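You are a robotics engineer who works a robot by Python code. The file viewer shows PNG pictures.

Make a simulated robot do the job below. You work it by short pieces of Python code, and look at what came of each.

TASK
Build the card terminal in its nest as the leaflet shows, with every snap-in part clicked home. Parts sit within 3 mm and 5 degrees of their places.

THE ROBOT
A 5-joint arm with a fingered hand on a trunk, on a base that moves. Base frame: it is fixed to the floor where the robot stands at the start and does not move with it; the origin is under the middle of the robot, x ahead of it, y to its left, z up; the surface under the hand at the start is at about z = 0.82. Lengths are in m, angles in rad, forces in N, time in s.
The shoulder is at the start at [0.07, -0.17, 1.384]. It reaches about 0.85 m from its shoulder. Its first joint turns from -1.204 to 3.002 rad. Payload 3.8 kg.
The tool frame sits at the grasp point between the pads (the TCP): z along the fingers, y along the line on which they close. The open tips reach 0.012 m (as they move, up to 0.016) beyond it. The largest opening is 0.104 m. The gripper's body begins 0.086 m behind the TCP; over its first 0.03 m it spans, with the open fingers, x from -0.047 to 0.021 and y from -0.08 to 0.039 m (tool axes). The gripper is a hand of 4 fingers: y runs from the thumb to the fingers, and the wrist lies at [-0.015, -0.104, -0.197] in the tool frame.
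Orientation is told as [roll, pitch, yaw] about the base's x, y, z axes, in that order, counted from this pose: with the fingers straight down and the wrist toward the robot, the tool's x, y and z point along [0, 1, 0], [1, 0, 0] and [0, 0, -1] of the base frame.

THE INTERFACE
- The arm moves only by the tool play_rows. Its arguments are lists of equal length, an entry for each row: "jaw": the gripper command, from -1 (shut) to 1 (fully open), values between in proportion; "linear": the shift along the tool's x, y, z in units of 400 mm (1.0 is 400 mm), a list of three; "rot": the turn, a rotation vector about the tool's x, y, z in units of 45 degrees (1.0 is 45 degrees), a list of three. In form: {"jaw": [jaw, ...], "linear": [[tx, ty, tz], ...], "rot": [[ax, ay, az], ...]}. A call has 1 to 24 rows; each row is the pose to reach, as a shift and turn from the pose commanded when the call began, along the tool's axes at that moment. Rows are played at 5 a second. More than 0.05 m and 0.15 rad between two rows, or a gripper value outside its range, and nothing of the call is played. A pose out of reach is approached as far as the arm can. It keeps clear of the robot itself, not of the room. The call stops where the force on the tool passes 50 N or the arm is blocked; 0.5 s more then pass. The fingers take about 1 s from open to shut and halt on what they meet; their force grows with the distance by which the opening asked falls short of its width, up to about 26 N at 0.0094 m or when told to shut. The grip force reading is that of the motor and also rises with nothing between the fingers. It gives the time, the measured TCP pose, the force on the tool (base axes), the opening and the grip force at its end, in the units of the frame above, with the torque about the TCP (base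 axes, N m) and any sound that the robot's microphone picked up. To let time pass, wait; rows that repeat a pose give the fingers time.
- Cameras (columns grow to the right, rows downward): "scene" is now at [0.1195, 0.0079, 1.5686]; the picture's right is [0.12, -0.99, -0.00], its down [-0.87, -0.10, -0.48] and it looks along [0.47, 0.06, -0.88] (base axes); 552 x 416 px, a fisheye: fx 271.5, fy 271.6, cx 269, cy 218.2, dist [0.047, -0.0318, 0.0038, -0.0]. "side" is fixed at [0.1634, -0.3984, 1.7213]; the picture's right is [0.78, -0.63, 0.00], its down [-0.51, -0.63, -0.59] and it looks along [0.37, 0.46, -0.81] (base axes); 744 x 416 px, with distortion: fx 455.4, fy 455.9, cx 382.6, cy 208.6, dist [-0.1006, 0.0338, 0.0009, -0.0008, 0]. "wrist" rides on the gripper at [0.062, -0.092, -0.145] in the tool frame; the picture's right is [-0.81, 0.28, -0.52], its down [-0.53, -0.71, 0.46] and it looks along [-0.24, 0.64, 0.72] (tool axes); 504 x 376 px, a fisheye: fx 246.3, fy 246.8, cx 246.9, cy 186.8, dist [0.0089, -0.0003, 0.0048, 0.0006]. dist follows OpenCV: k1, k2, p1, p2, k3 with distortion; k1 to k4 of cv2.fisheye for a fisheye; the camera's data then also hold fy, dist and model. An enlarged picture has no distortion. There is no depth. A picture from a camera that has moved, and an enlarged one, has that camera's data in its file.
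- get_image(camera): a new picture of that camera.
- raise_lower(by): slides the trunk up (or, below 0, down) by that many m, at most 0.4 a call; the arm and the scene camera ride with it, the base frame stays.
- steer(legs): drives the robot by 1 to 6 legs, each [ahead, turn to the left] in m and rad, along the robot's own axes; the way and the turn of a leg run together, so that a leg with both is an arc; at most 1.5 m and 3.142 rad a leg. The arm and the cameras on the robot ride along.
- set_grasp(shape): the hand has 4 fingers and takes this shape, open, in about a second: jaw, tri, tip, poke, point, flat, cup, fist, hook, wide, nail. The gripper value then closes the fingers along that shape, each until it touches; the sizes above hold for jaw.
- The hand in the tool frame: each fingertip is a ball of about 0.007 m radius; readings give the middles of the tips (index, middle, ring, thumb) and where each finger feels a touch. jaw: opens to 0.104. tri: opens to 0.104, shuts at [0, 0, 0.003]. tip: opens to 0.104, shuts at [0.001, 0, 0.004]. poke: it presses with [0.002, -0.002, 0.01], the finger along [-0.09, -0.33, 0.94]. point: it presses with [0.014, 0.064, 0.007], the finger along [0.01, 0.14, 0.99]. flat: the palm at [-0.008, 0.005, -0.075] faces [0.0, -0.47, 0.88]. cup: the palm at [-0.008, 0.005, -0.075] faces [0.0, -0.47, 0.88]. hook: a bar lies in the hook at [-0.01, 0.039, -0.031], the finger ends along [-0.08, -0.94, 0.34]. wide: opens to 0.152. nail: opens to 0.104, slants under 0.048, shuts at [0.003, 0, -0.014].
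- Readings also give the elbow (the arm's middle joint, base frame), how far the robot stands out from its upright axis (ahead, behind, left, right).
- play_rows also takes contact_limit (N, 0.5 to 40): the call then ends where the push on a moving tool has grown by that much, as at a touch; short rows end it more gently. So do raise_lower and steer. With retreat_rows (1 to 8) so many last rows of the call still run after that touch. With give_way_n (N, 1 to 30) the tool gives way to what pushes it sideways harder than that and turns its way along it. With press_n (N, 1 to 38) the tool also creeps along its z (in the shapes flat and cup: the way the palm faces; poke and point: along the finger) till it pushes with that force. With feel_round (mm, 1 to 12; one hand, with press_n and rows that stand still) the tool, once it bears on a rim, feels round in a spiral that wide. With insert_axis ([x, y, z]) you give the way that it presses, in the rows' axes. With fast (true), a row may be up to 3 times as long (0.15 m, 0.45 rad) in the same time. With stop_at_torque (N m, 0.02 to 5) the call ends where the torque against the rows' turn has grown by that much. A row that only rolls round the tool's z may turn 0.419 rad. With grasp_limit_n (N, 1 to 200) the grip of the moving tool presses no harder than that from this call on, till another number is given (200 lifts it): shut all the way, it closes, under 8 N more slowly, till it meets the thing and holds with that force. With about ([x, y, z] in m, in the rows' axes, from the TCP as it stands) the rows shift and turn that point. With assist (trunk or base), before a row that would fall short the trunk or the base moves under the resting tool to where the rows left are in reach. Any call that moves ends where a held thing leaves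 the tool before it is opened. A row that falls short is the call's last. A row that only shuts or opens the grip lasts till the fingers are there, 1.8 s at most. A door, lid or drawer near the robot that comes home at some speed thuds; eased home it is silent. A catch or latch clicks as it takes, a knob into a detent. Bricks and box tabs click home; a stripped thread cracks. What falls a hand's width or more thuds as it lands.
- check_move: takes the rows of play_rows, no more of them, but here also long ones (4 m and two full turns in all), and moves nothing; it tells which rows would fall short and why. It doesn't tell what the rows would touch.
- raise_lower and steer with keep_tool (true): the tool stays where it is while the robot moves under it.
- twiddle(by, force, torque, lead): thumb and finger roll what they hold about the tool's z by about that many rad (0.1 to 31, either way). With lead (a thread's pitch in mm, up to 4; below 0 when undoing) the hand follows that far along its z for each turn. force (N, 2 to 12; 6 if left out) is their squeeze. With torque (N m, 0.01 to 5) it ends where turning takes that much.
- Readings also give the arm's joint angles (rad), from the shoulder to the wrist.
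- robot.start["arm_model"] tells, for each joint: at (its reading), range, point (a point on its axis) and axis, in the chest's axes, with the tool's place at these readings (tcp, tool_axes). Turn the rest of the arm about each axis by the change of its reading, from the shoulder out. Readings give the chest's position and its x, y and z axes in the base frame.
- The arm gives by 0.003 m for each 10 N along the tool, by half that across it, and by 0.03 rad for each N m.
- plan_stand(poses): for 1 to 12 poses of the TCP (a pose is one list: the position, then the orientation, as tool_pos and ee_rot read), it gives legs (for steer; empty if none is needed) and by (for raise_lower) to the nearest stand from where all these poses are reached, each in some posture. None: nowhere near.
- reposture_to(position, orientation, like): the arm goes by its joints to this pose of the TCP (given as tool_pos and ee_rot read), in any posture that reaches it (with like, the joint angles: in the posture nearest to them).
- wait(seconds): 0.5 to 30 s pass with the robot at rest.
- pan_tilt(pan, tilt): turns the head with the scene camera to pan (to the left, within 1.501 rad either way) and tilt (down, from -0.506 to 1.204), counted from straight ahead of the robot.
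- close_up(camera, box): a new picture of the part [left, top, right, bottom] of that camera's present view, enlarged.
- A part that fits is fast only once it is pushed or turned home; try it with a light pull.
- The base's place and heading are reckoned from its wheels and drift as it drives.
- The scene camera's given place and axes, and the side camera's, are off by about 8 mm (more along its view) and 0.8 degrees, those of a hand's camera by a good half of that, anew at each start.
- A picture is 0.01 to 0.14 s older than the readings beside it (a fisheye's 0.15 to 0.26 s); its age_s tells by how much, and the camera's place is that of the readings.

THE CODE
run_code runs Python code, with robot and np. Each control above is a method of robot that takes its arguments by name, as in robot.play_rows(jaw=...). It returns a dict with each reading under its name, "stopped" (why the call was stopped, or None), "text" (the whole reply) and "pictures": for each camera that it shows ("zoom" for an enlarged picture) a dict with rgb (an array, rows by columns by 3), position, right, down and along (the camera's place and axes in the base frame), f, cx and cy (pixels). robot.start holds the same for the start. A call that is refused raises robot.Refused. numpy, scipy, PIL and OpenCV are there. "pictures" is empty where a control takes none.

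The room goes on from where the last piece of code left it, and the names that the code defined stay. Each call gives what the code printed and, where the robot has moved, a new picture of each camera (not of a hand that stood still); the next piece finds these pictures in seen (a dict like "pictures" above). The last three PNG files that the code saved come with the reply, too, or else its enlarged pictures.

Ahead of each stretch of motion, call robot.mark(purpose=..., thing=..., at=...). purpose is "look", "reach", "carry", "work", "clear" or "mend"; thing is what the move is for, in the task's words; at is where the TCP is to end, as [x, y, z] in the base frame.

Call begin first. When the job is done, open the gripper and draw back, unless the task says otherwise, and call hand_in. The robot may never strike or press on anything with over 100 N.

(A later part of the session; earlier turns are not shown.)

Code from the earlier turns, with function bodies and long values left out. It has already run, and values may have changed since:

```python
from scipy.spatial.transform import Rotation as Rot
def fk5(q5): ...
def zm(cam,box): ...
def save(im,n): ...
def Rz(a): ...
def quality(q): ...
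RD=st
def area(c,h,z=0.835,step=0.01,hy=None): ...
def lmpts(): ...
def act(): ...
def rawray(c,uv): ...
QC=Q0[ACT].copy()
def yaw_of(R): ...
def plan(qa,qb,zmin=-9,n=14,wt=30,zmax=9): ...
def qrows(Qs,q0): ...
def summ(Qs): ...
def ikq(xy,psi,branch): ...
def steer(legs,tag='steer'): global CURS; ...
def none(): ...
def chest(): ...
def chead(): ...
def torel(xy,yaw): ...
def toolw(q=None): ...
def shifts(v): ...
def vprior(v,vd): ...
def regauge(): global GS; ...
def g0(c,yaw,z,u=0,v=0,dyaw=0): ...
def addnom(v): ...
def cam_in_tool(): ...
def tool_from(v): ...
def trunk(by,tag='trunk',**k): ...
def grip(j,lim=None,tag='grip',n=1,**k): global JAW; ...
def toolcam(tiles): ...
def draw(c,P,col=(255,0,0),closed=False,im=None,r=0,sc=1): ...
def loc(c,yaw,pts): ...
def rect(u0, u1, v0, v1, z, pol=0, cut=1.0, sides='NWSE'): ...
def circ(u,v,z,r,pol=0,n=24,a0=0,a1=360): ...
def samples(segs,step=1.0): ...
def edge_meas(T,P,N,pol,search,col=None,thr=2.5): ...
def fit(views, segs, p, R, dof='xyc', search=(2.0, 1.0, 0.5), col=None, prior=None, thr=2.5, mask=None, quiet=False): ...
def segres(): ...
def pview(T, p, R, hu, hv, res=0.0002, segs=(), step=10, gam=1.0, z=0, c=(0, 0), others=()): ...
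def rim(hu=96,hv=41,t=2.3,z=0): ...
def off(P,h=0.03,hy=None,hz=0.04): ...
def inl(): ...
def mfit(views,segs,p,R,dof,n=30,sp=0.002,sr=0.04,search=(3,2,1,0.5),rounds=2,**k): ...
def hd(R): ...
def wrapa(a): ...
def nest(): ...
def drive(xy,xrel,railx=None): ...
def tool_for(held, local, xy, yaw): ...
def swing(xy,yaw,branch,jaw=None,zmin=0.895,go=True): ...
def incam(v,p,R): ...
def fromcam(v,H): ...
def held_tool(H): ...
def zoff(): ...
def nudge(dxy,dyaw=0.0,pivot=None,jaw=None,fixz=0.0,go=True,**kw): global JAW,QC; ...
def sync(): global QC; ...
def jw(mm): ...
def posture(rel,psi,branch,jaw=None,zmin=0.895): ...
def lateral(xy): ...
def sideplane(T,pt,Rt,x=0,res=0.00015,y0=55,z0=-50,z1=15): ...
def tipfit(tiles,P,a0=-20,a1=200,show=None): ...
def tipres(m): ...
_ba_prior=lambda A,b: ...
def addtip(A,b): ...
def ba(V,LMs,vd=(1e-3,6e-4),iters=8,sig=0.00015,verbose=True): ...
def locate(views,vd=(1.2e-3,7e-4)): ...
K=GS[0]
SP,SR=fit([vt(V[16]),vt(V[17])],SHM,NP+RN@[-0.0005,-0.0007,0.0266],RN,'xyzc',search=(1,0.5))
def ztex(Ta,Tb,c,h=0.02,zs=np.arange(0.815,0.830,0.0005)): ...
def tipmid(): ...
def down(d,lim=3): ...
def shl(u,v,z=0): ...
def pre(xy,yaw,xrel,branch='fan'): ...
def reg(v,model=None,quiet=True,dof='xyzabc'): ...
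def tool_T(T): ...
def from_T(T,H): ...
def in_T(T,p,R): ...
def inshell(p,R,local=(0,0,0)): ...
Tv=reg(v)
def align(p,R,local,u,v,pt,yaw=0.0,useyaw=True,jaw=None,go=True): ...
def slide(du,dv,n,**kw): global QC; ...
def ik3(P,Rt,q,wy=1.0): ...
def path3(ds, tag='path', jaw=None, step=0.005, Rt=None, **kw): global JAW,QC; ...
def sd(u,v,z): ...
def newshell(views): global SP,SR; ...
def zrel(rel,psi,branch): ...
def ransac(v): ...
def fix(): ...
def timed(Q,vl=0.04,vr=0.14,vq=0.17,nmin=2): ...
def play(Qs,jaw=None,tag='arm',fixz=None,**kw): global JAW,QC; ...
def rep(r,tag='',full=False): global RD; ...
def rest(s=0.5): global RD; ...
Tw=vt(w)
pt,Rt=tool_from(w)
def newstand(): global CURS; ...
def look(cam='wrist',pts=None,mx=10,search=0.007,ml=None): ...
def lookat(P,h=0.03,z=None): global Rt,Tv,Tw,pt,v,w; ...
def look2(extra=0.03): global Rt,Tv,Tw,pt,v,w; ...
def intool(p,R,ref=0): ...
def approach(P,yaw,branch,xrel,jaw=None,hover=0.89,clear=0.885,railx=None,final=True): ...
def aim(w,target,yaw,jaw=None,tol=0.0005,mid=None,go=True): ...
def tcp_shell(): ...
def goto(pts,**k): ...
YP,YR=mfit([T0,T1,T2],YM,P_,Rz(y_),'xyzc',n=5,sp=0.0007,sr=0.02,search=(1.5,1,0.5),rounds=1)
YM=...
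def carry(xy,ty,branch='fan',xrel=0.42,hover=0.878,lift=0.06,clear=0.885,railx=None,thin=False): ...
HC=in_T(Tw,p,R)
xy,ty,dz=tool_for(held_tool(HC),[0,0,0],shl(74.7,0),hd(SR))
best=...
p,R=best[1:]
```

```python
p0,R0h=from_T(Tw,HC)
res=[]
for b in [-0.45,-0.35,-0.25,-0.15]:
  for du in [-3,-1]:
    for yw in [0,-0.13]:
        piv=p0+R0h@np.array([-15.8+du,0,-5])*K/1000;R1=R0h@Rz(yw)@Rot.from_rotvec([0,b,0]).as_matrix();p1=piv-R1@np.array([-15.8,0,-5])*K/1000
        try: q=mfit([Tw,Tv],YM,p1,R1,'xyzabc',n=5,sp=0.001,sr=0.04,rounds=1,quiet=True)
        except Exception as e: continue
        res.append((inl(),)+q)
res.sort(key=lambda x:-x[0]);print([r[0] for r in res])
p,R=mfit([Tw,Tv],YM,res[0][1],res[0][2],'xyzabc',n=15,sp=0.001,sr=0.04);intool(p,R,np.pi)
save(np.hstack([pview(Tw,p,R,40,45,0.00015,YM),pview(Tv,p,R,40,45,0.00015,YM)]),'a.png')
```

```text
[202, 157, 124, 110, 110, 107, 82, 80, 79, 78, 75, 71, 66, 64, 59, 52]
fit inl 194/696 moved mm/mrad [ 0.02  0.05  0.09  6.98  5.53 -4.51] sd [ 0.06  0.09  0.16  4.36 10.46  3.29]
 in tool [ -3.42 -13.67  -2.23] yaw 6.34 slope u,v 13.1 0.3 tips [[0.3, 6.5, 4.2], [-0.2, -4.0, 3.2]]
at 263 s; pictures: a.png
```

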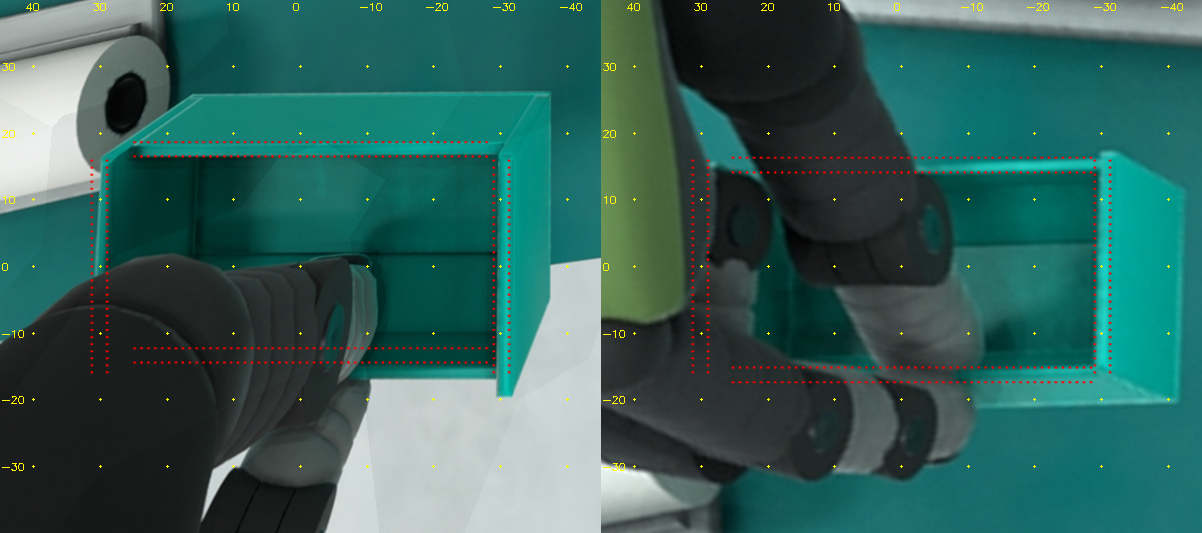

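```python
from scipy.optimize import least_squares
def pv_pt(p,R,hu,hv,res,px,z=0,c=(0,0)):
    nu=int(hu/1000/res);nv=int(hv/1000/res);O=p+R@(np.array([c[0],c[1],z])*K/1000)
    return O-(px[1]-nu)*res*K*R[:,0]-(px[0]-nv)*res*K*R[:,1]
def pnp(obs,p,R):
    def f(x):
        R1=R@Rot.from_rotvec(x[3:]).as_matrix();o=[]
        for cam,X,L in obs:
            Q=p+x[:3]+R1@(np.array(L)*K/1000);d=(X-cam)/np.linalg.norm(X-cam);e=Q-cam;o.append((e-d*(e@d))*1000)
        return np.concatenate(o)
    s=least_squares(f,np.zeros(6),x_scale=[1e-3]*3+[0.03]*3,loss='soft_l1',f_scale=0.3);print('res',np.round(np.linalg.norm(f(s.x).reshape(-1,3),axis=1),2))
    return p+s.x[:3],R@Rot.from_rotvec(s.x[3:]).as_matrix()
cw,cv=Tw[0]['position'],Tv[0]['position'];P_=lambda x,y:pv_pt(p,R,40,45,0.00015,(x,y))
obs=[(cw,P_(513,395),(-16.9,-31.3,0)),(cw,P_(511,150),(16.9,-31.3,0)),(cw,P_(549,93),(16.9,-31.3,-19.5)),(cw,P_(193,95),(16.9,31.3,-19.5)),(cw,P_(101,160),(16.9,31.3,0)),
(cv,P_(1115-601,152),(16.9,-31.3,0)),(cv,P_(1185-601,190),(16.9,-31.3,-19.5)),(cv,P_(1178-601,401),(-16.9,-31.3,-19.5))]
p,R=pnp(obs,p,R);intool(p,R,np.pi)
A_=lambda a,b:(np.array(a,float),np.array(b,float),0)
YM2=YM+[A_((16.9,30,-19.5),(16.9,-30,-19.5)),A_((-16,-31.3,-19.5),(16,-31.3,-19.5)),A_((-16.9,-30,-19.5),(-16.9,30,-19.5))]
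save(np.hstack([pview(Tw,p,R,40,45,0.00015,YM2),pview(Tv,p,R,40,45,0.00015,YM2)]),'a.png')
```

```text
res [0.08 0.27 0.9  0.06 0.07 0.31 0.33 0.45]
 in tool [ -2.17 -13.06  -3.29] yaw 8.14 slope u,v 7.7 -1.0 tips [[0.3, 6.5, 4.2], [-0.2, -4.0, 3.2]]
at 263 s; pictures: a.png
```

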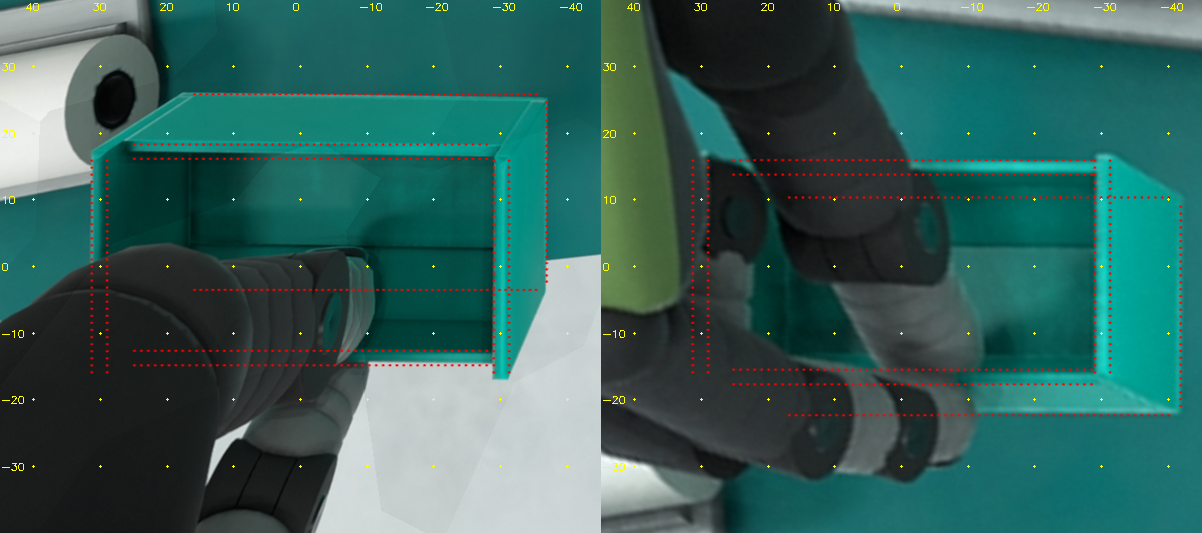

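```python
HC=in_T(Tw,p,R)
def carry2(xy,ty,branch='fan',xrel=0.42,hover=0.878,clear=0.885,railx=None):
    if abs(torel(xy,0)[0][0]-xrel)>0.02: drive(xy,xrel,railx);rest(1.0);fix()
    Qs=swing(xy,ty,branch,go=False);zr=np.array([fk5(q)[0][2] for q in Qs]);need=clear-0.006-(zr.min()+chest()[0][2])
    if need>0: trunk(need+0.004)
    play(Qs)
    if toolw()[0][2]>hover+0.012: trunk(hover-toolw()[0][2])
    rest()
xy,ty,dz=tool_for(held_tool(HC),[-16.9,0,-19.5],shl(74.7-16.9,0),hd(SR));print(xy,np.degrees(ty),dz)
carry2(xy,ty,hover=0.888,clear=0.895)
look2()
p,R=from_T(Tw,HC)
p,R=fit([Tw,Tv],YM2,p,R,'xyzabc',search=(1,0.5),prior=dict(z=0.003,a=0.05,b=0.1));intool(p,R,np.pi);inshell(p,R);inshell(p,R,(0,0,-19.5))
save(np.hstack([pview(Tw,p,R,40,45,0.00015,YM2),pview(Tv,p,R,40,45,0.00015,YM2)]),'a.png')
```

```text
[0.5712 0.0364] 168.67895251442548 -0.01847972215466444
drive 0.222 turn 0.000 lat 0.001
steer [0.3909, 0.0457, 0.9013] F [0.5, 0.0, -0.7] w 0.0 g 9.0 | touch: [[0.0011, 0.0029, 0.0029], -, -, [0.0005, 0.0008, 0.0027]]
  odo [0.0494, -0.3592, 1.55] chest [0.0505, -0.3576, 1.2392] q [-0.906, 2.147, 0.0, 1.751, 0.0, 0.592, 1.033]
rest z 0.9017 w 0.0 g 8.8 ['mean force: [-0.18, -0.05, -0.08]', 'touch: [[0.0009, 0.0029, 0.0039], -, -, [0.0012, 0.0011, 0.0028]]']
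fix 120 106 112 good 104 stand [ -1.6   5.6 -35.4] chest [ 0.0368 -0.3532  1.2403] heading 86.8
7 rows; min [ 0.4146 -0.5116 -0.335 ] max [ 0.4288 -0.3421 -0.2829] tilt 0.0
goal rel [ 0.4192 -0.5116] psi 81.9 [-1.0288  2.0886  1.0098  1.3169  0.84  ] z 0.957 zmin 0.905 slope [ 1.8294 -1.0275]
arm [0.5716, 0.0513, 0.9554] F [-0.6, 0.3, -0.6] w 0.0 g 8.6 | touch: [[0.0021, 0.0014, 0.0039], -, -, [0.002, 0.0013, 0.0032]]
  dq [-1. -2.  1.  4. -6.] chest z 1.2403
trunk [0.5704, 0.0523, 0.8873] F [-0.7, 0.0, 0.6] w 0.0 g 9.3 | touch: [[0.0028, 0.002, 0.0042], -, -, [0.0024, 0.0009, 0.0031]]
  chest z 1.1693 moved -0.0710 dq [-1.  0. -3.  6. -4.]
rest z 0.8861 w 0.0 g 9.0 ['mean force: [0.22, 0.23, 0.09]', 'touch: [[0.0026, 0.0021, 0.004], -, -, [0.0024, 0.0012, 0.0026]]']
scene 108 112 good 101 d [ 0.4  0.1 -0.1 -0.  -0.6 -0.9] stand [ -1.2   5.5 -35. ]
wrist 13 11 good 5 d [ 1.5  0.5  1.7  0.  -0.4  0.5] stand [ -1.8   5.6 -35.3]
 reg wrist inl 587 shift [ 0.85  0.85 -0.43] [-0. -0. -1.]
 reg scene inl 752 shift [-0.47  0.12  0.51] [ 0.2  0.  -1.2]
 tips in shell [[50.2, -4.3, 24.8], [61.7, -3.4, 24.8]] tool yaw 172.19
fit inl 203/1000 moved mm/mrad [  0.43  -0.3    0.36 -18.48  17.48  28.17] sd [0.06 0.07 0.09 4.23 5.01 3.57]
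 in tool [ -1.95 -13.48  -3.71] yaw 9.75 slope u,v 6.4 -2.4 tips [[2.9, 6.2, 3.4], [0.4, -5.2, 3.4]]
 in shell [70.21 -2.22 31.81] yaw 1.94 slope u,v 6.4 -2.3 deg
 in shell [72.41 -2.94 12.45] yaw 1.94 slope u,v 6.4 -2.3 deg
at 270 s; pictures: scene, wrist, side, a.png
```

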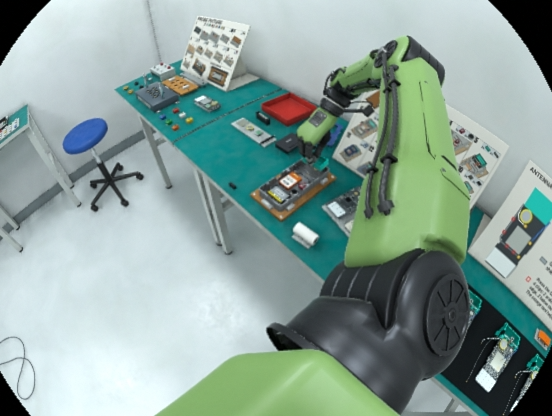

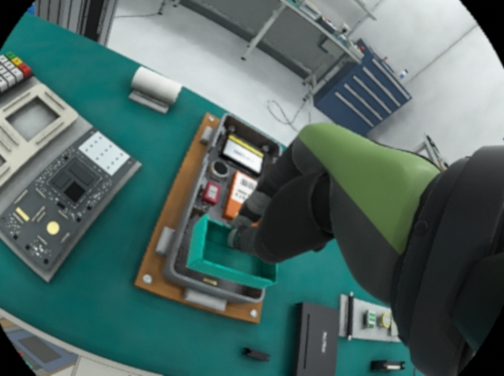

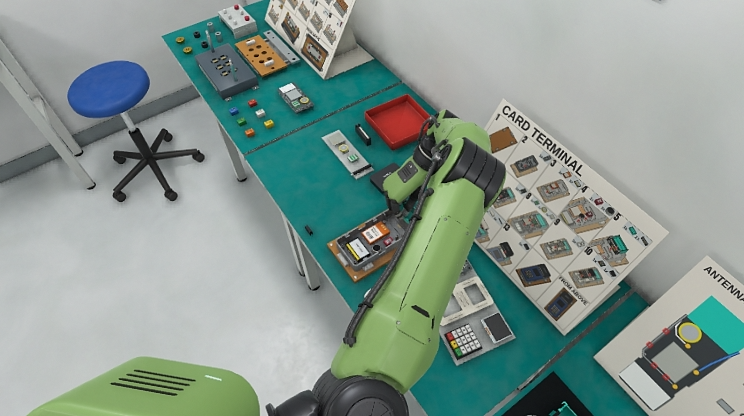

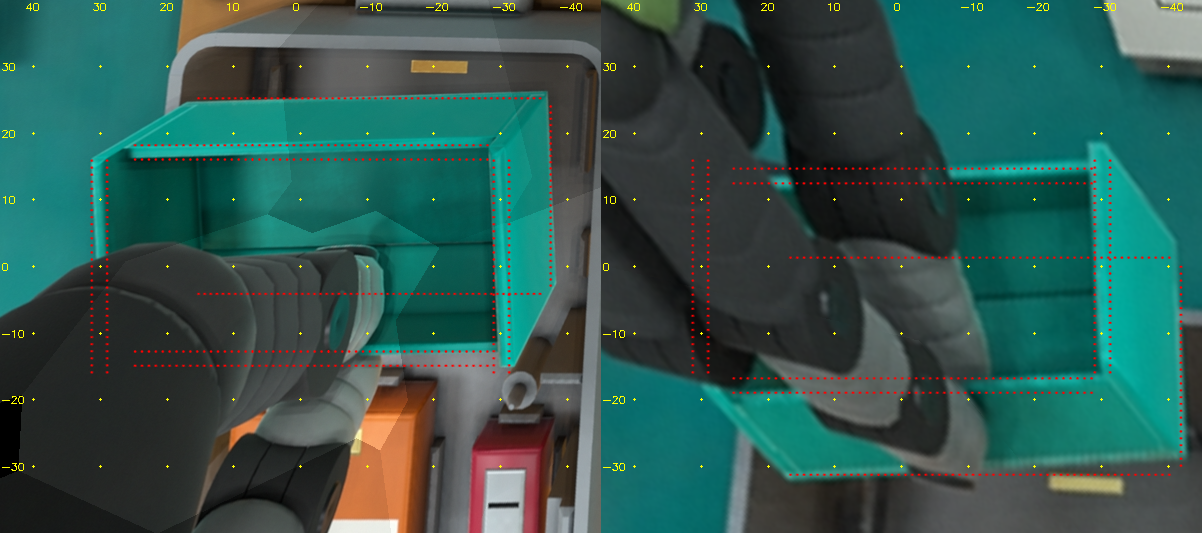

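```python
YM2=YM+[A_((16.9,30,-19.5),(16.9,-30,-19.5)),A_((-16,-31.3,-19.5),(16,-31.3,-19.5)),A_((-16.9,-30,-19.5),(-16.9,30,-19.5))]
p,R=mfit([Tw,Tv],YM2,p,R@Rz(0.04),'xyzabc',n=25,sp=0.0008,sr=0.04,search=(1.5,1,0.5),rounds=3);intool(p,R,np.pi);inshell(p,R);inshell(p,R,(0,0,-19.5));inshell(p,R,(-16.9,0,-19.5))
save(np.hstack([pview(Tw,p,R,40,45,0.00015,YM2),pview(Tv,p,R,40,45,0.00015,YM2)]),'a.png')
```

```text
fit inl 343/1000 moved mm/mrad [-0.07  0.   -0.02  0.39 -4.52 -0.48] sd [0.05 0.05 0.06 2.06 3.6  1.9 ]
 in tool [ -1.97 -13.31  -3.19] yaw 11.96 slope u,v 7.9 -3.5 tips [[2.9, 6.2, 3.4], [0.4, -5.2, 3.4]]
 in shell [70.04 -2.18 31.28] yaw 4.14 slope u,v 7.8 -3.4 deg
 in shell [72.78 -3.15 12.  ] yaw 4.14 slope u,v 7.8 -3.4 deg
 in shell [56.09 -4.36  9.69] yaw 4.14 slope u,v 7.8 -3.4 deg
at 270 s; pictures: a.png
```

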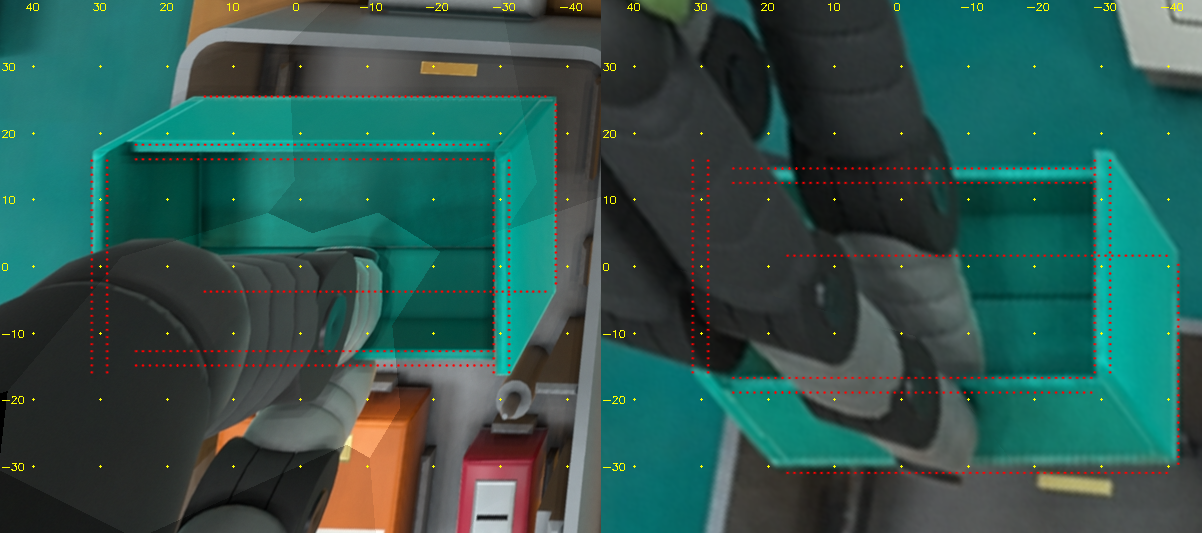

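```python
HC=in_T(Tw,p,R)
h=align(p,R,(0,0,-19.5),74.7,0,pt)
down((h+12.5)*K/1000,3);rest()
look2()
p,R=from_T(Tw,HC)
p,R=mfit([Tw,Tv],YM2,p,R,'xyzabc',n=15,sp=0.0008,sr=0.04,search=(1.5,1,0.5),rounds=2);intool(p,R,np.pi);inshell(p,R);inshell(p,R,(0,0,-19.5));inshell(p,R,(-16.9,0,-19.5))
save(np.hstack([pview(Tw,p,R,40,45,0.00015,YM2),pview(Tv,p,R,40,45,0.00015,YM2)]),'a.png')
save(np.hstack([pview(Tw,SP,SR,40,45,0.00015,z=-18.7,c=(70,0)),pview(Tv,SP,SR,40,45,0.00015,z=-18.7,c=(70,0))]),'b.png')
```

```text
nudge [2.28 4.22] yaw -4.15 dz 4.16
nudge [0.573, 0.0538, 0.8902] F [-0.2, 0.3, -0.2] w 0.0 g 9.2 | touch: [[0.0009, 0.0025, 0.0038], -, -, [0.0014, 0.0, 0.0029]]
  dq [-1. -1. -2.  6. -3.]
 height in shell now 16.15
trunk [0.5722, 0.0556, 0.8628] F [-0.4, -0.1, 1.1] w 0.0 g 9.0 | touch: [[0.0008, 0.0025, 0.0032], -, -, [0.0013, 0.0003, 0.0041]]
  chest z 1.141 moved -0.0283 dq [-1.  1.  1.  1. -3.]
rest z 0.8626 w 0.0 g 9.3 ['mean force: [-0.12, -0.12, 0.56]', 'touch: [[0.0014, 0.0034, 0.0025], -, -, [0.0006, 0.0003, 0.0043]]']
scene 121 122 good 112 d [ 0.6  0.3 -0.2 -0.  -0.8 -1.1] stand [ -1.6   5.8 -35.3]
wrist 13 9 good 5 d [-0.3 -0.7  1.2 -0.3  0.6  1.6] stand [ -2.1   6.4 -34.7]
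 reg wrist inl 201 shift [1.22 1.3  0.08] [ 0.  -0.  -0.4]
 reg scene inl 663 shift [0.02 0.03 0.35] [ 0.1 -0.   0.1]
 tips in shell [[50.3, 4.4, -2.2], [61.6, 1.6, 0.7]] tool yaw 167.90
fit inl 186/1000 moved mm/mrad [ 0.02 -0.    0.03  0.36  0.55 -0.76] sd [0.07 0.07 0.1  3.79 4.9  3.32]
 in tool [ -0.22 -12.46  -5.14] yaw 7.39 slope u,v 9.8 0.5 tips [[0.9, 7.2, 4.7], [1.3, -4.5, 1.8]]
 in shell [69.62  1.45  7.56] yaw -4.72 slope u,v 9.8 0.6 deg
 in shell [ 72.96   1.38 -11.65] yaw -4.72 slope u,v 9.8 0.6 deg
 in shell [ 56.36   2.75 -14.54] yaw -4.72 slope u,v 9.8 0.6 deg
at 273 s; pictures: scene, wrist, side, a.png, b.png
```

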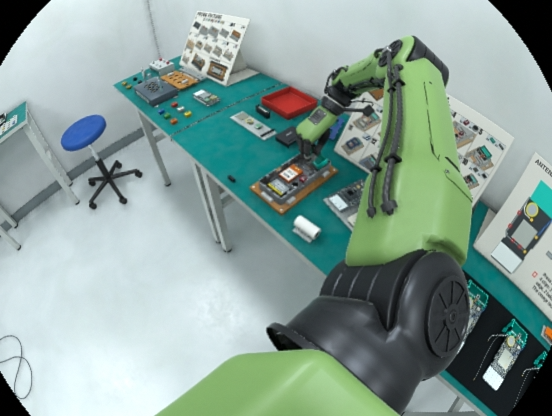

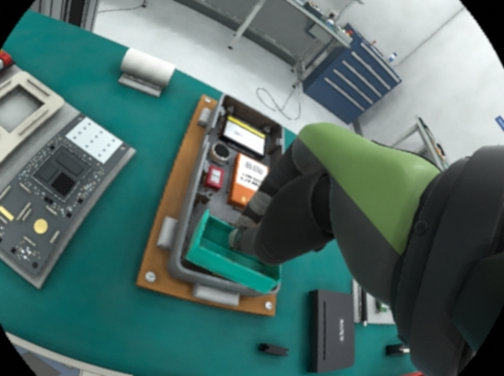

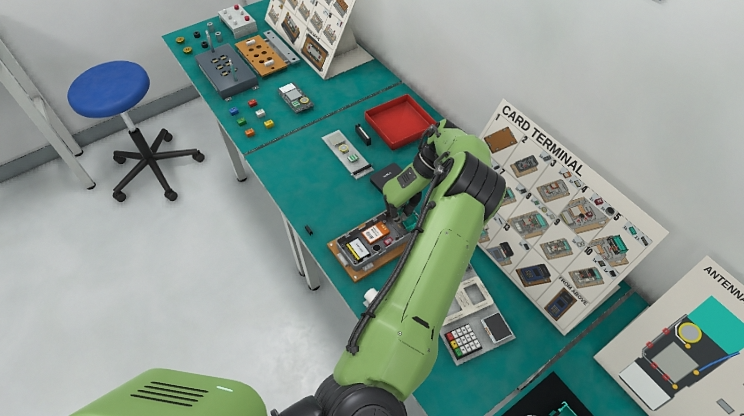

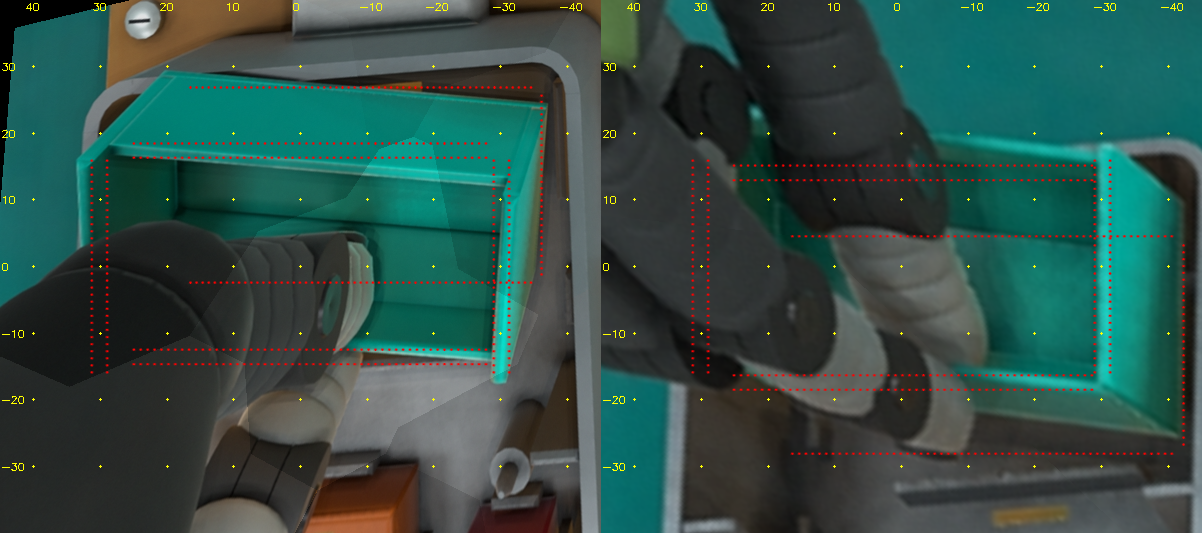

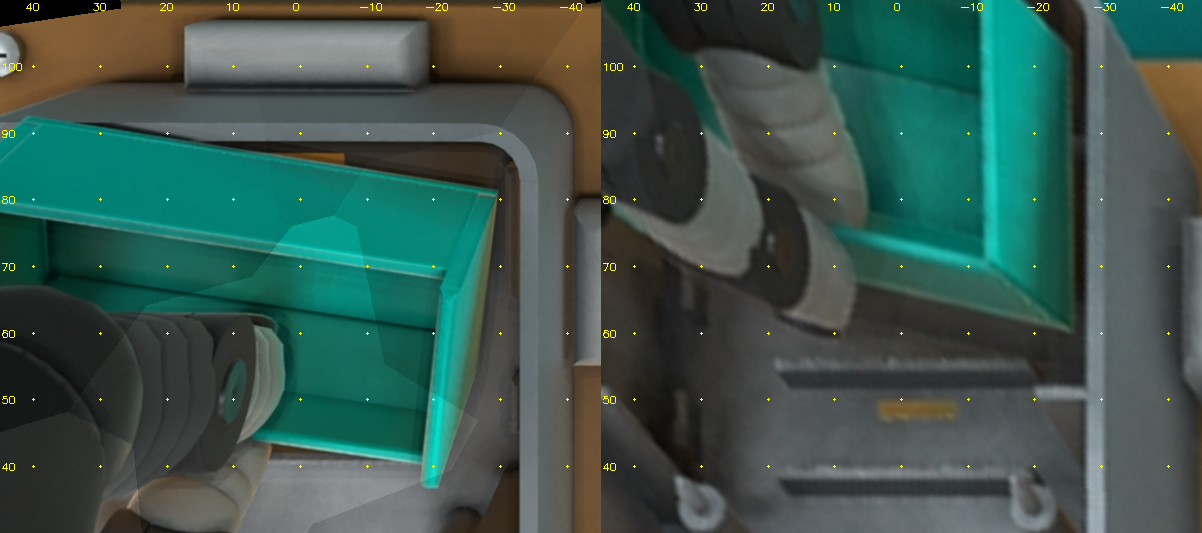

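```python
cw,cv=Tw[0]['position'],Tv[0]['position'];P_=lambda x,y:pv_pt(p,R,40,45,0.00015,(x,y))
obs=[(cw,P_(506,382),(-16.9,-31.3,0)),(cw,P_(548,103),(16.9,-31.3,-19.5)),(cw,P_(166,70),(16.9,31.3,-19.5)),(cw,P_(78,158),(16.9,31.3,0)),
(cv,P_(1115-601,143),(16.9,-31.3,0)),(cv,P_(1180-601,200),(16.9,-31.3,-19.5)),(cv,P_(1179-601,437),(-16.9,-31.3,-19.5))]
p,R=pnp(obs,p,R);intool(p,R,np.pi)
p,R=mfit([Tw,Tv],YM2,p,R,'xyzabc',n=15,sp=0.0005,sr=0.02,search=(1,0.5),rounds=2);intool(p,R,np.pi)
def corners(p,R):
    for L in [(0,0,-19.5),(-16.9,31.3,-19.5),(-16.9,-31.3,-19.5),(16.9,31.3,-19.5),(16.9,-31.3,-19.5)]: inshell(p,R,L)
corners(p,R)
save(np.hstack([pview(Tw,p,R,40,45,0.00015,YM2),pview(Tv,p,R,40,45,0.00015,YM2)]),'a.png')
save(zm('wrist',[170,190,300,320])['rgb'],'b.png')
```

```text
res [0.83 0.89 0.32 0.5  0.67 0.2  0.3 ]
 in tool [  1.63 -13.3   -9.25] yaw 1.23 slope u,v 19.4 3.4 tips [[0.9, 7.2, 4.7], [1.3, -4.5, 1.8]]
fit inl 324/1000 moved mm/mrad [ 0.1   0.08 -0.01 -6.6  -1.25 -0.49] sd [0.06 0.04 0.06 2.62 2.73 2.5 ]
 in tool [  1.03 -13.95  -9.23] yaw 0.24 slope u,v 20.7 3.9 tips [[0.9, 7.2, 4.7], [1.3, -4.5, 1.8]]
 in shell [77.94 -0.09 -6.52] yaw -11.88 slope u,v 20.6 3.9 deg
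 in shell [ 68.13  33.87 -10.45] yaw -11.88 slope u,v 20.6 3.9 deg
 in shell [ 56.9  -27.57 -14.76] yaw -11.88 slope u,v 20.6 3.9 deg
 in shell [98.99 27.38  1.72] yaw -11.88 slope u,v 20.6 3.9 deg
 in shell [ 87.76 -34.06  -2.59] yaw -11.88 slope u,v 20.6 3.9 deg
at 273 s; pictures: a.png, b.png
```

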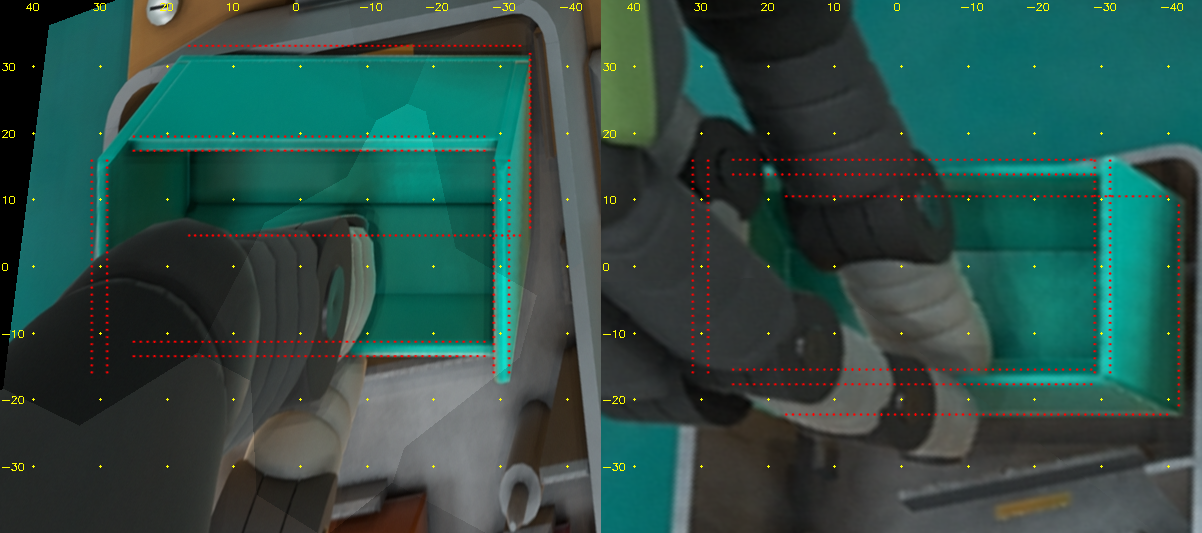

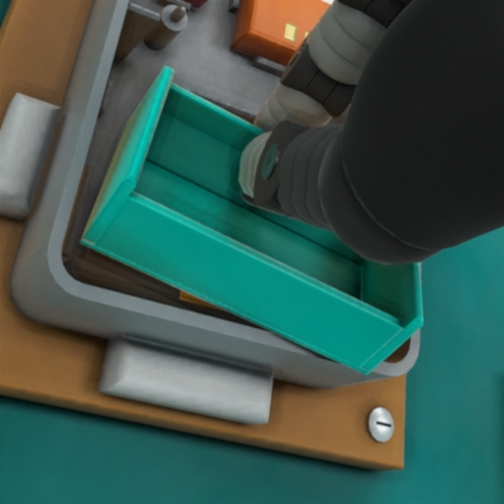

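```python
B=p+R@(np.array((-16.9,0,-19.5))*K/1000);print(zoff())
for dy in [8,10,11.9]:
    nudge(shl(58.3,0)-B,np.radians(dy),pivot=(B,pt),go=False)
none()
```

```text
3.2218128157124326e-05
nudge [-4.51 -3.63] yaw 8.00 dz -1.52
nudge [-4.51 -3.81] yaw 10.00 dz -0.15
nudge [-4.51 -3.98] yaw 11.90 dz 0.83
at 273 s; pictures: none, as the robot has not moved
```

```python
robot.mark(purpose='mend',thing='paper tray',at=(toolw()[0]+[-0.0045,-0.004,0.001]).tolist())
HC=in_T(Tw,p,R)
nudge(shl(58.3,0)-B,np.radians(11.5),pivot=(B,pt));rest()
look2()
def trayfit():
    global p,R
    p0,R0h=from_T(Tw,HC);res=[]
    for b in [0,0.12,0.25]:
        for yw in [-0.1,0,0.1,0.2]:
            piv=p0+R0h@np.array([-15.8,0,-5])*K/1000;R1=Rz(yw)@R0h@Rot.from_rotvec([0,b,0]).as_matrix();p1=piv-R1@np.array([-15.8,0,-5])*K/1000
            try: q=mfit([Tw,Tv],YM2,p1,R1,'xyzabc',n=5,sp=0.001,sr=0.05,rounds=1,quiet=True)
            except Exception as e: continue
            res.append((inl(),)+q)
    res.sort(key=lambda x:-x[0]);print([r[0] for r in res])
    p,R=mfit([Tw,Tv],YM2,res[0][1],res[0][2],'xyzabc',n=15,sp=0.0008,sr=0.04,search=(1.5,1,0.5));intool(p,R,np.pi);corners(p,R)
    save(np.hstack([pview(Tw,p,R,40,45,0.00015,YM2),pview(Tv,p,R,40,45,0.00015,YM2)]),'a.png')
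trayfit()
```

```text
nudge [-4.51 -3.95] yaw 11.50 dz 0.65
nudge [0.5683, 0.0507, 0.8611] F [0.0, -0.3, -1.3] w 0.0 g 8.9 | touch: [[0.0015, 0.0019, 0.0023], -, -, [0.001, -0.0003, 0.0044]]
  dq [ 0. -1.  6. -4. -7.]
rest z 0.861 w 0.0 g 8.8 ['mean force: [0.18, -0.02, 0.03]', 'touch: [[0.0002, 0.0019, 0.0027], -, -, [0.0007, -0.0008, 0.0044]]']
scene 119 120 good 114 d [ 0.8  0.4 -0.3 -0.  -0.7 -1. ] stand [ -1.7   5.8 -35.2]
wrist 25 23 good 15 d [ 1.4  0.5 -0.7 -0.8  0.5  1. ] stand [ -2.    5.5 -34.4]
 reg wrist inl 476 shift [1.7  0.43 1.1 ] [-0.   0.1 -0.4]
 reg scene inl 666 shift [0.   0.07 0.27] [ 0.1 -0.  -0. ]
 tips in shell [[46.8, -2.9, -1.6], [57.9, -2.8, -0.5]] tool yaw 179.53
[243, 226, 201, 184, 182, 182, 162, 148, 138, 130, 118, 114]
fit inl 323/1000 moved mm/mrad [ 0.   -0.   -0.    0.07 -0.14 -0.09] sd [0.05 0.05 0.06 2.47 3.25 2.05]
 in tool [  0.37 -16.74  -6.96] yaw 1.41 slope u,v 9.7 0.7 tips [[0.9, 5.7, 4.2], [0.7, -5.5, 3.1]]
 in shell [72.37 -2.24 -9.82] yaw 0.93 slope u,v 9.7 0.8 deg
 in shell [ 55.13  28.78 -12.26] yaw 0.93 slope u,v 9.7 0.8 deg
 in shell [ 56.29 -33.8  -13.11] yaw 0.93 slope u,v 9.7 0.8 deg
 in shell [88.44 29.32 -6.53] yaw 0.93 slope u,v 9.7 0.8 deg
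 in shell [ 89.6  -33.26  -7.38] yaw 0.93 slope u,v 9.7 0.8 deg
at 275 s; pictures: scene, wrist, side, a.png
```

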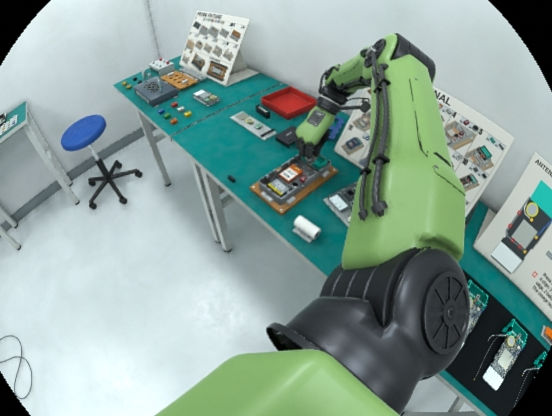

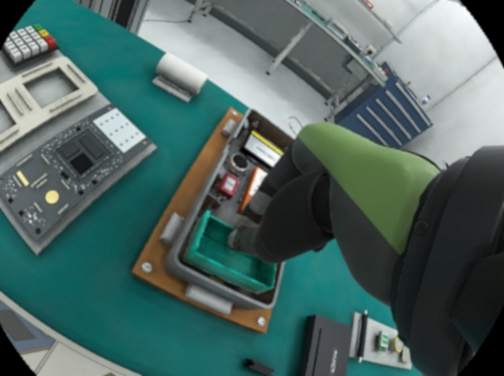

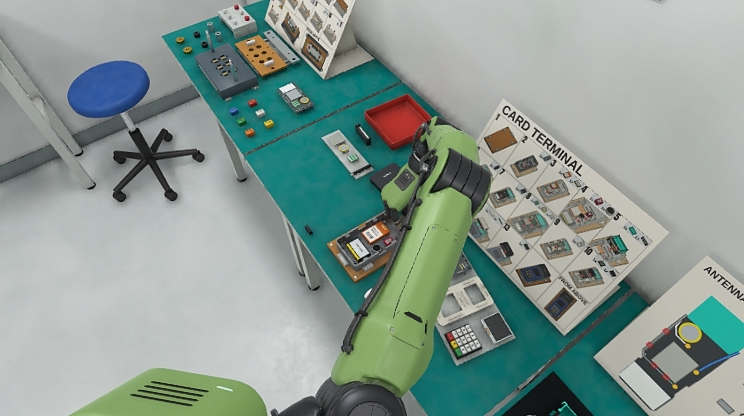

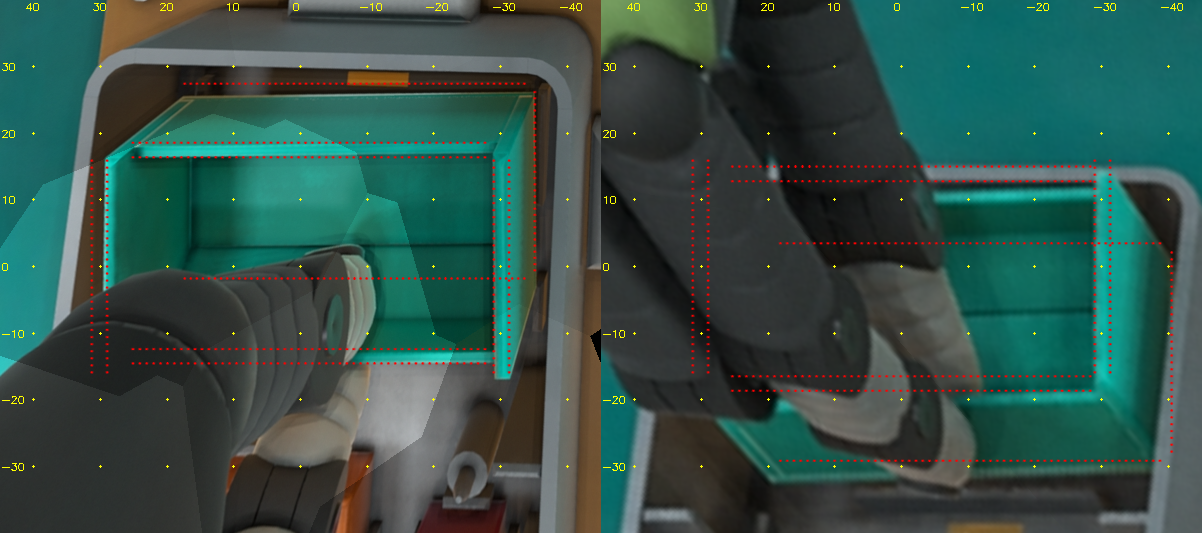

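```python
cw,cv=Tw[0]['position'],Tv[0]['position'];P_=lambda x,y:pv_pt(p,R,40,45,0.00015,(x,y))
obs=[(cw,P_(511,378),(-16.9,-31.3,0)),(cw,P_(535,91),(16.9,-31.3,-19.5)),(cw,P_(182,97),(16.9,31.3,-19.5)),(cw,P_(106,162),(16.9,31.3,0)),
(cv,P_(1113-601,168),(16.9,-31.3,0)),(cv,P_(774-601,483),(-16.9,31.3,-19.5))]
p,R=pnp(obs,p,R);intool(p,R,np.pi)
p,R=mfit([Tw,Tv],YM2,p,R,'xyzabc',n=15,sp=0.0004,sr=0.02,search=(0.8,0.5),rounds=2);intool(p,R,np.pi);corners(p,R)
save(np.hstack([pview(Tw,p,R,40,45,0.00015,YM2),pview(Tv,p,R,40,45,0.00015,YM2)]),'a.png')
```

```text
res [0.77 0.34 0.11 0.79 0.14 0.25]
 in tool [  0.54 -15.28  -5.48] yaw 2.91 slope u,v 6.6 0.1 tips [[0.9, 5.7, 4.2], [0.7, -5.5, 3.1]]
fit inl 322/1000 moved mm/mrad [ 0.   -0.01  0.01  0.52  0.04 -0.23] sd [0.04 0.05 0.07 2.73 3.25 1.88]
 in tool [  0.16 -15.56  -5.77] yaw 2.58 slope u,v 5.2 -0.3 tips [[0.9, 5.7, 4.2], [0.7, -5.5, 3.1]]
 in shell [ 69.65  -2.36 -11.2 ] yaw 2.10 slope u,v 5.1 -0.3 deg
 in shell [ 51.69  28.3  -12.85] yaw 2.10 slope u,v 5.1 -0.3 deg
 in shell [ 53.96 -34.26 -12.58] yaw 2.10 slope u,v 5.1 -0.3 deg
 in shell [85.33 29.53 -9.82] yaw 2.10 slope u,v 5.1 -0.3 deg
 in shell [ 87.6  -33.02  -9.54] yaw 2.10 slope u,v 5.1 -0.3 deg
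at 275 s; pictures: a.png
```

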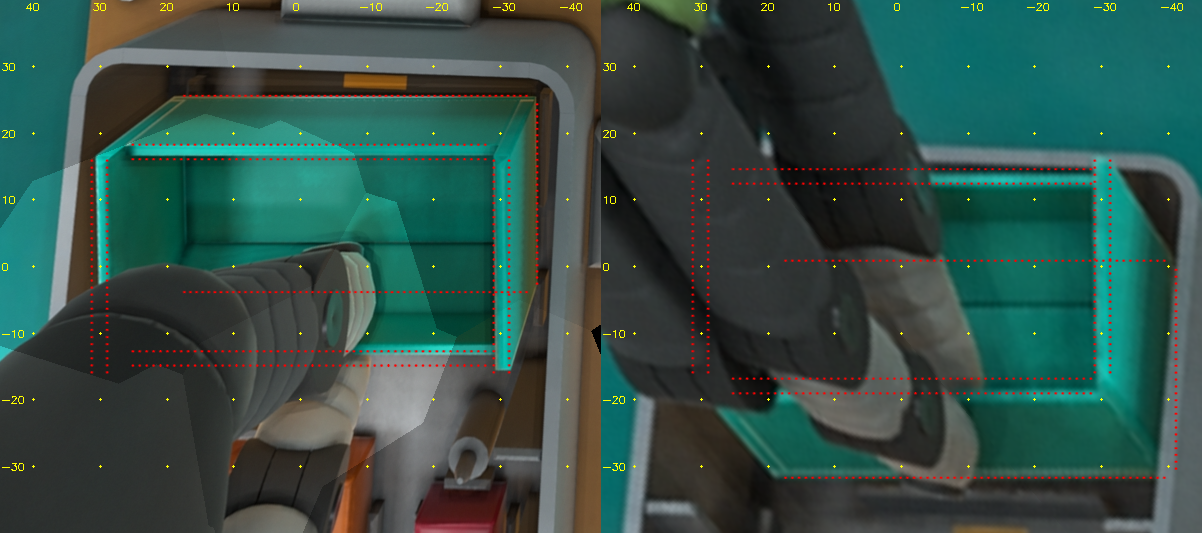

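```python
HC=in_T(Tw,p,R)
robot.mark(purpose='carry',thing='paper tray',at=(toolw()[0]+[0.005,0.002,-0.008]).tolist())
h=align(p,R,(0,0,-19.5),74.7,0,pt,yaw=0.3)
down((h+16.0)*K/1000,2);rest()
look2()
p,R=from_T(Tw,HC)
p,R=mfit([Tw,Tv],YM2,p,R,'xyzabc',n=20,sp=0.0006,sr=0.04,search=(1,0.5),rounds=2);intool(p,R,np.pi);corners(p,R)
save(np.hstack([pview(Tw,p,R,40,45,0.00015,YM2),pview(Tv,p,R,40,45,0.00015,YM2)]),'a.png')
save(np.hstack([pview(Tw,SP,SR,40,45,0.00015,z=-18.7,c=(70,0)),pview(Tv,SP,SR,40,45,0.00015,z=-18.7,c=(70,0))]),'b.png')
```

```text
nudge [5.27 2.65] yaw -1.80 dz 10.21
nudge [0.5735, 0.0534, 0.8736] F [0.1, -0.4, -0.4] w 0.0 g 8.9 | touch: [[0.0, 0.0022, 0.0035], -, -, [0.0008, -0.0008, 0.0028]]
  dq [-0. -1. -3.  5. -4.]
 height in shell now 0.76
trunk [0.5741, 0.0542, 0.8567] F [-0.4, 0.3, -0.1] w 0.0 g 9.1 | touch: [[0.001, 0.0015, 0.004], -, -, [0.0016, -0.0003, 0.0028]]
  chest z 1.1254 moved -0.0156 dq [-1. -1. -2.  0. -6.]
rest z 0.8565 w 0.0 g 9.2 ['mean force: [-0.01, -0.19, -0.32]', 'touch: [[0.0001, 0.001, 0.004], -, -, [0.0012, 0.0005, 0.0033]]']
scene 124 123 good 116 d [ 0.7  0.  -0.  -0.  -0.9 -1.3] stand [ -1.7   5.4 -35. ]
wrist 6 7 good 4 d [ 0.9  0.7  1.2  0.7 -0.5 -0.1] stand [ -2.3   5.7 -34.8]
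 reg wrist inl 499 shift [1.67 0.53 1.  ] [ 0.   0.1 -0.7]
 reg scene inl 702 shift [-0.15 -0.13  0.46] [ 0.2  0.  -0.8]
 tips in shell [[53.3, 0.1, -6.4], [63.7, 0.1, -5.1]] tool yaw 177.65
fit inl 348/1000 moved mm/mrad [ 0.   -0.    0.    0.12  0.1  -0.05] sd [0.04 0.04 0.05 2.21 3.22 1.81]
 in tool [ -0.1  -17.04  -5.56] yaw 2.82 slope u,v 6.7 -0.2 tips [[0.9, 5.7, 4.2], [0.5, -4.7, 2.9]]
 in shell [ 78.22   0.14 -16.11] yaw 0.46 slope u,v 6.7 -0.2 deg
 in shell [ 61.19  31.3  -18.19] yaw 0.46 slope u,v 6.7 -0.2 deg
 in shell [ 61.68 -31.3  -17.99] yaw 0.46 slope u,v 6.7 -0.2 deg
 in shell [ 94.76  31.57 -14.23] yaw 0.46 slope u,v 6.7 -0.2 deg
 in shell [ 95.24 -31.03 -14.04] yaw 0.46 slope u,v 6.7 -0.2 deg
at 278 s; pictures: scene, wrist, side, a.png, b.png
```

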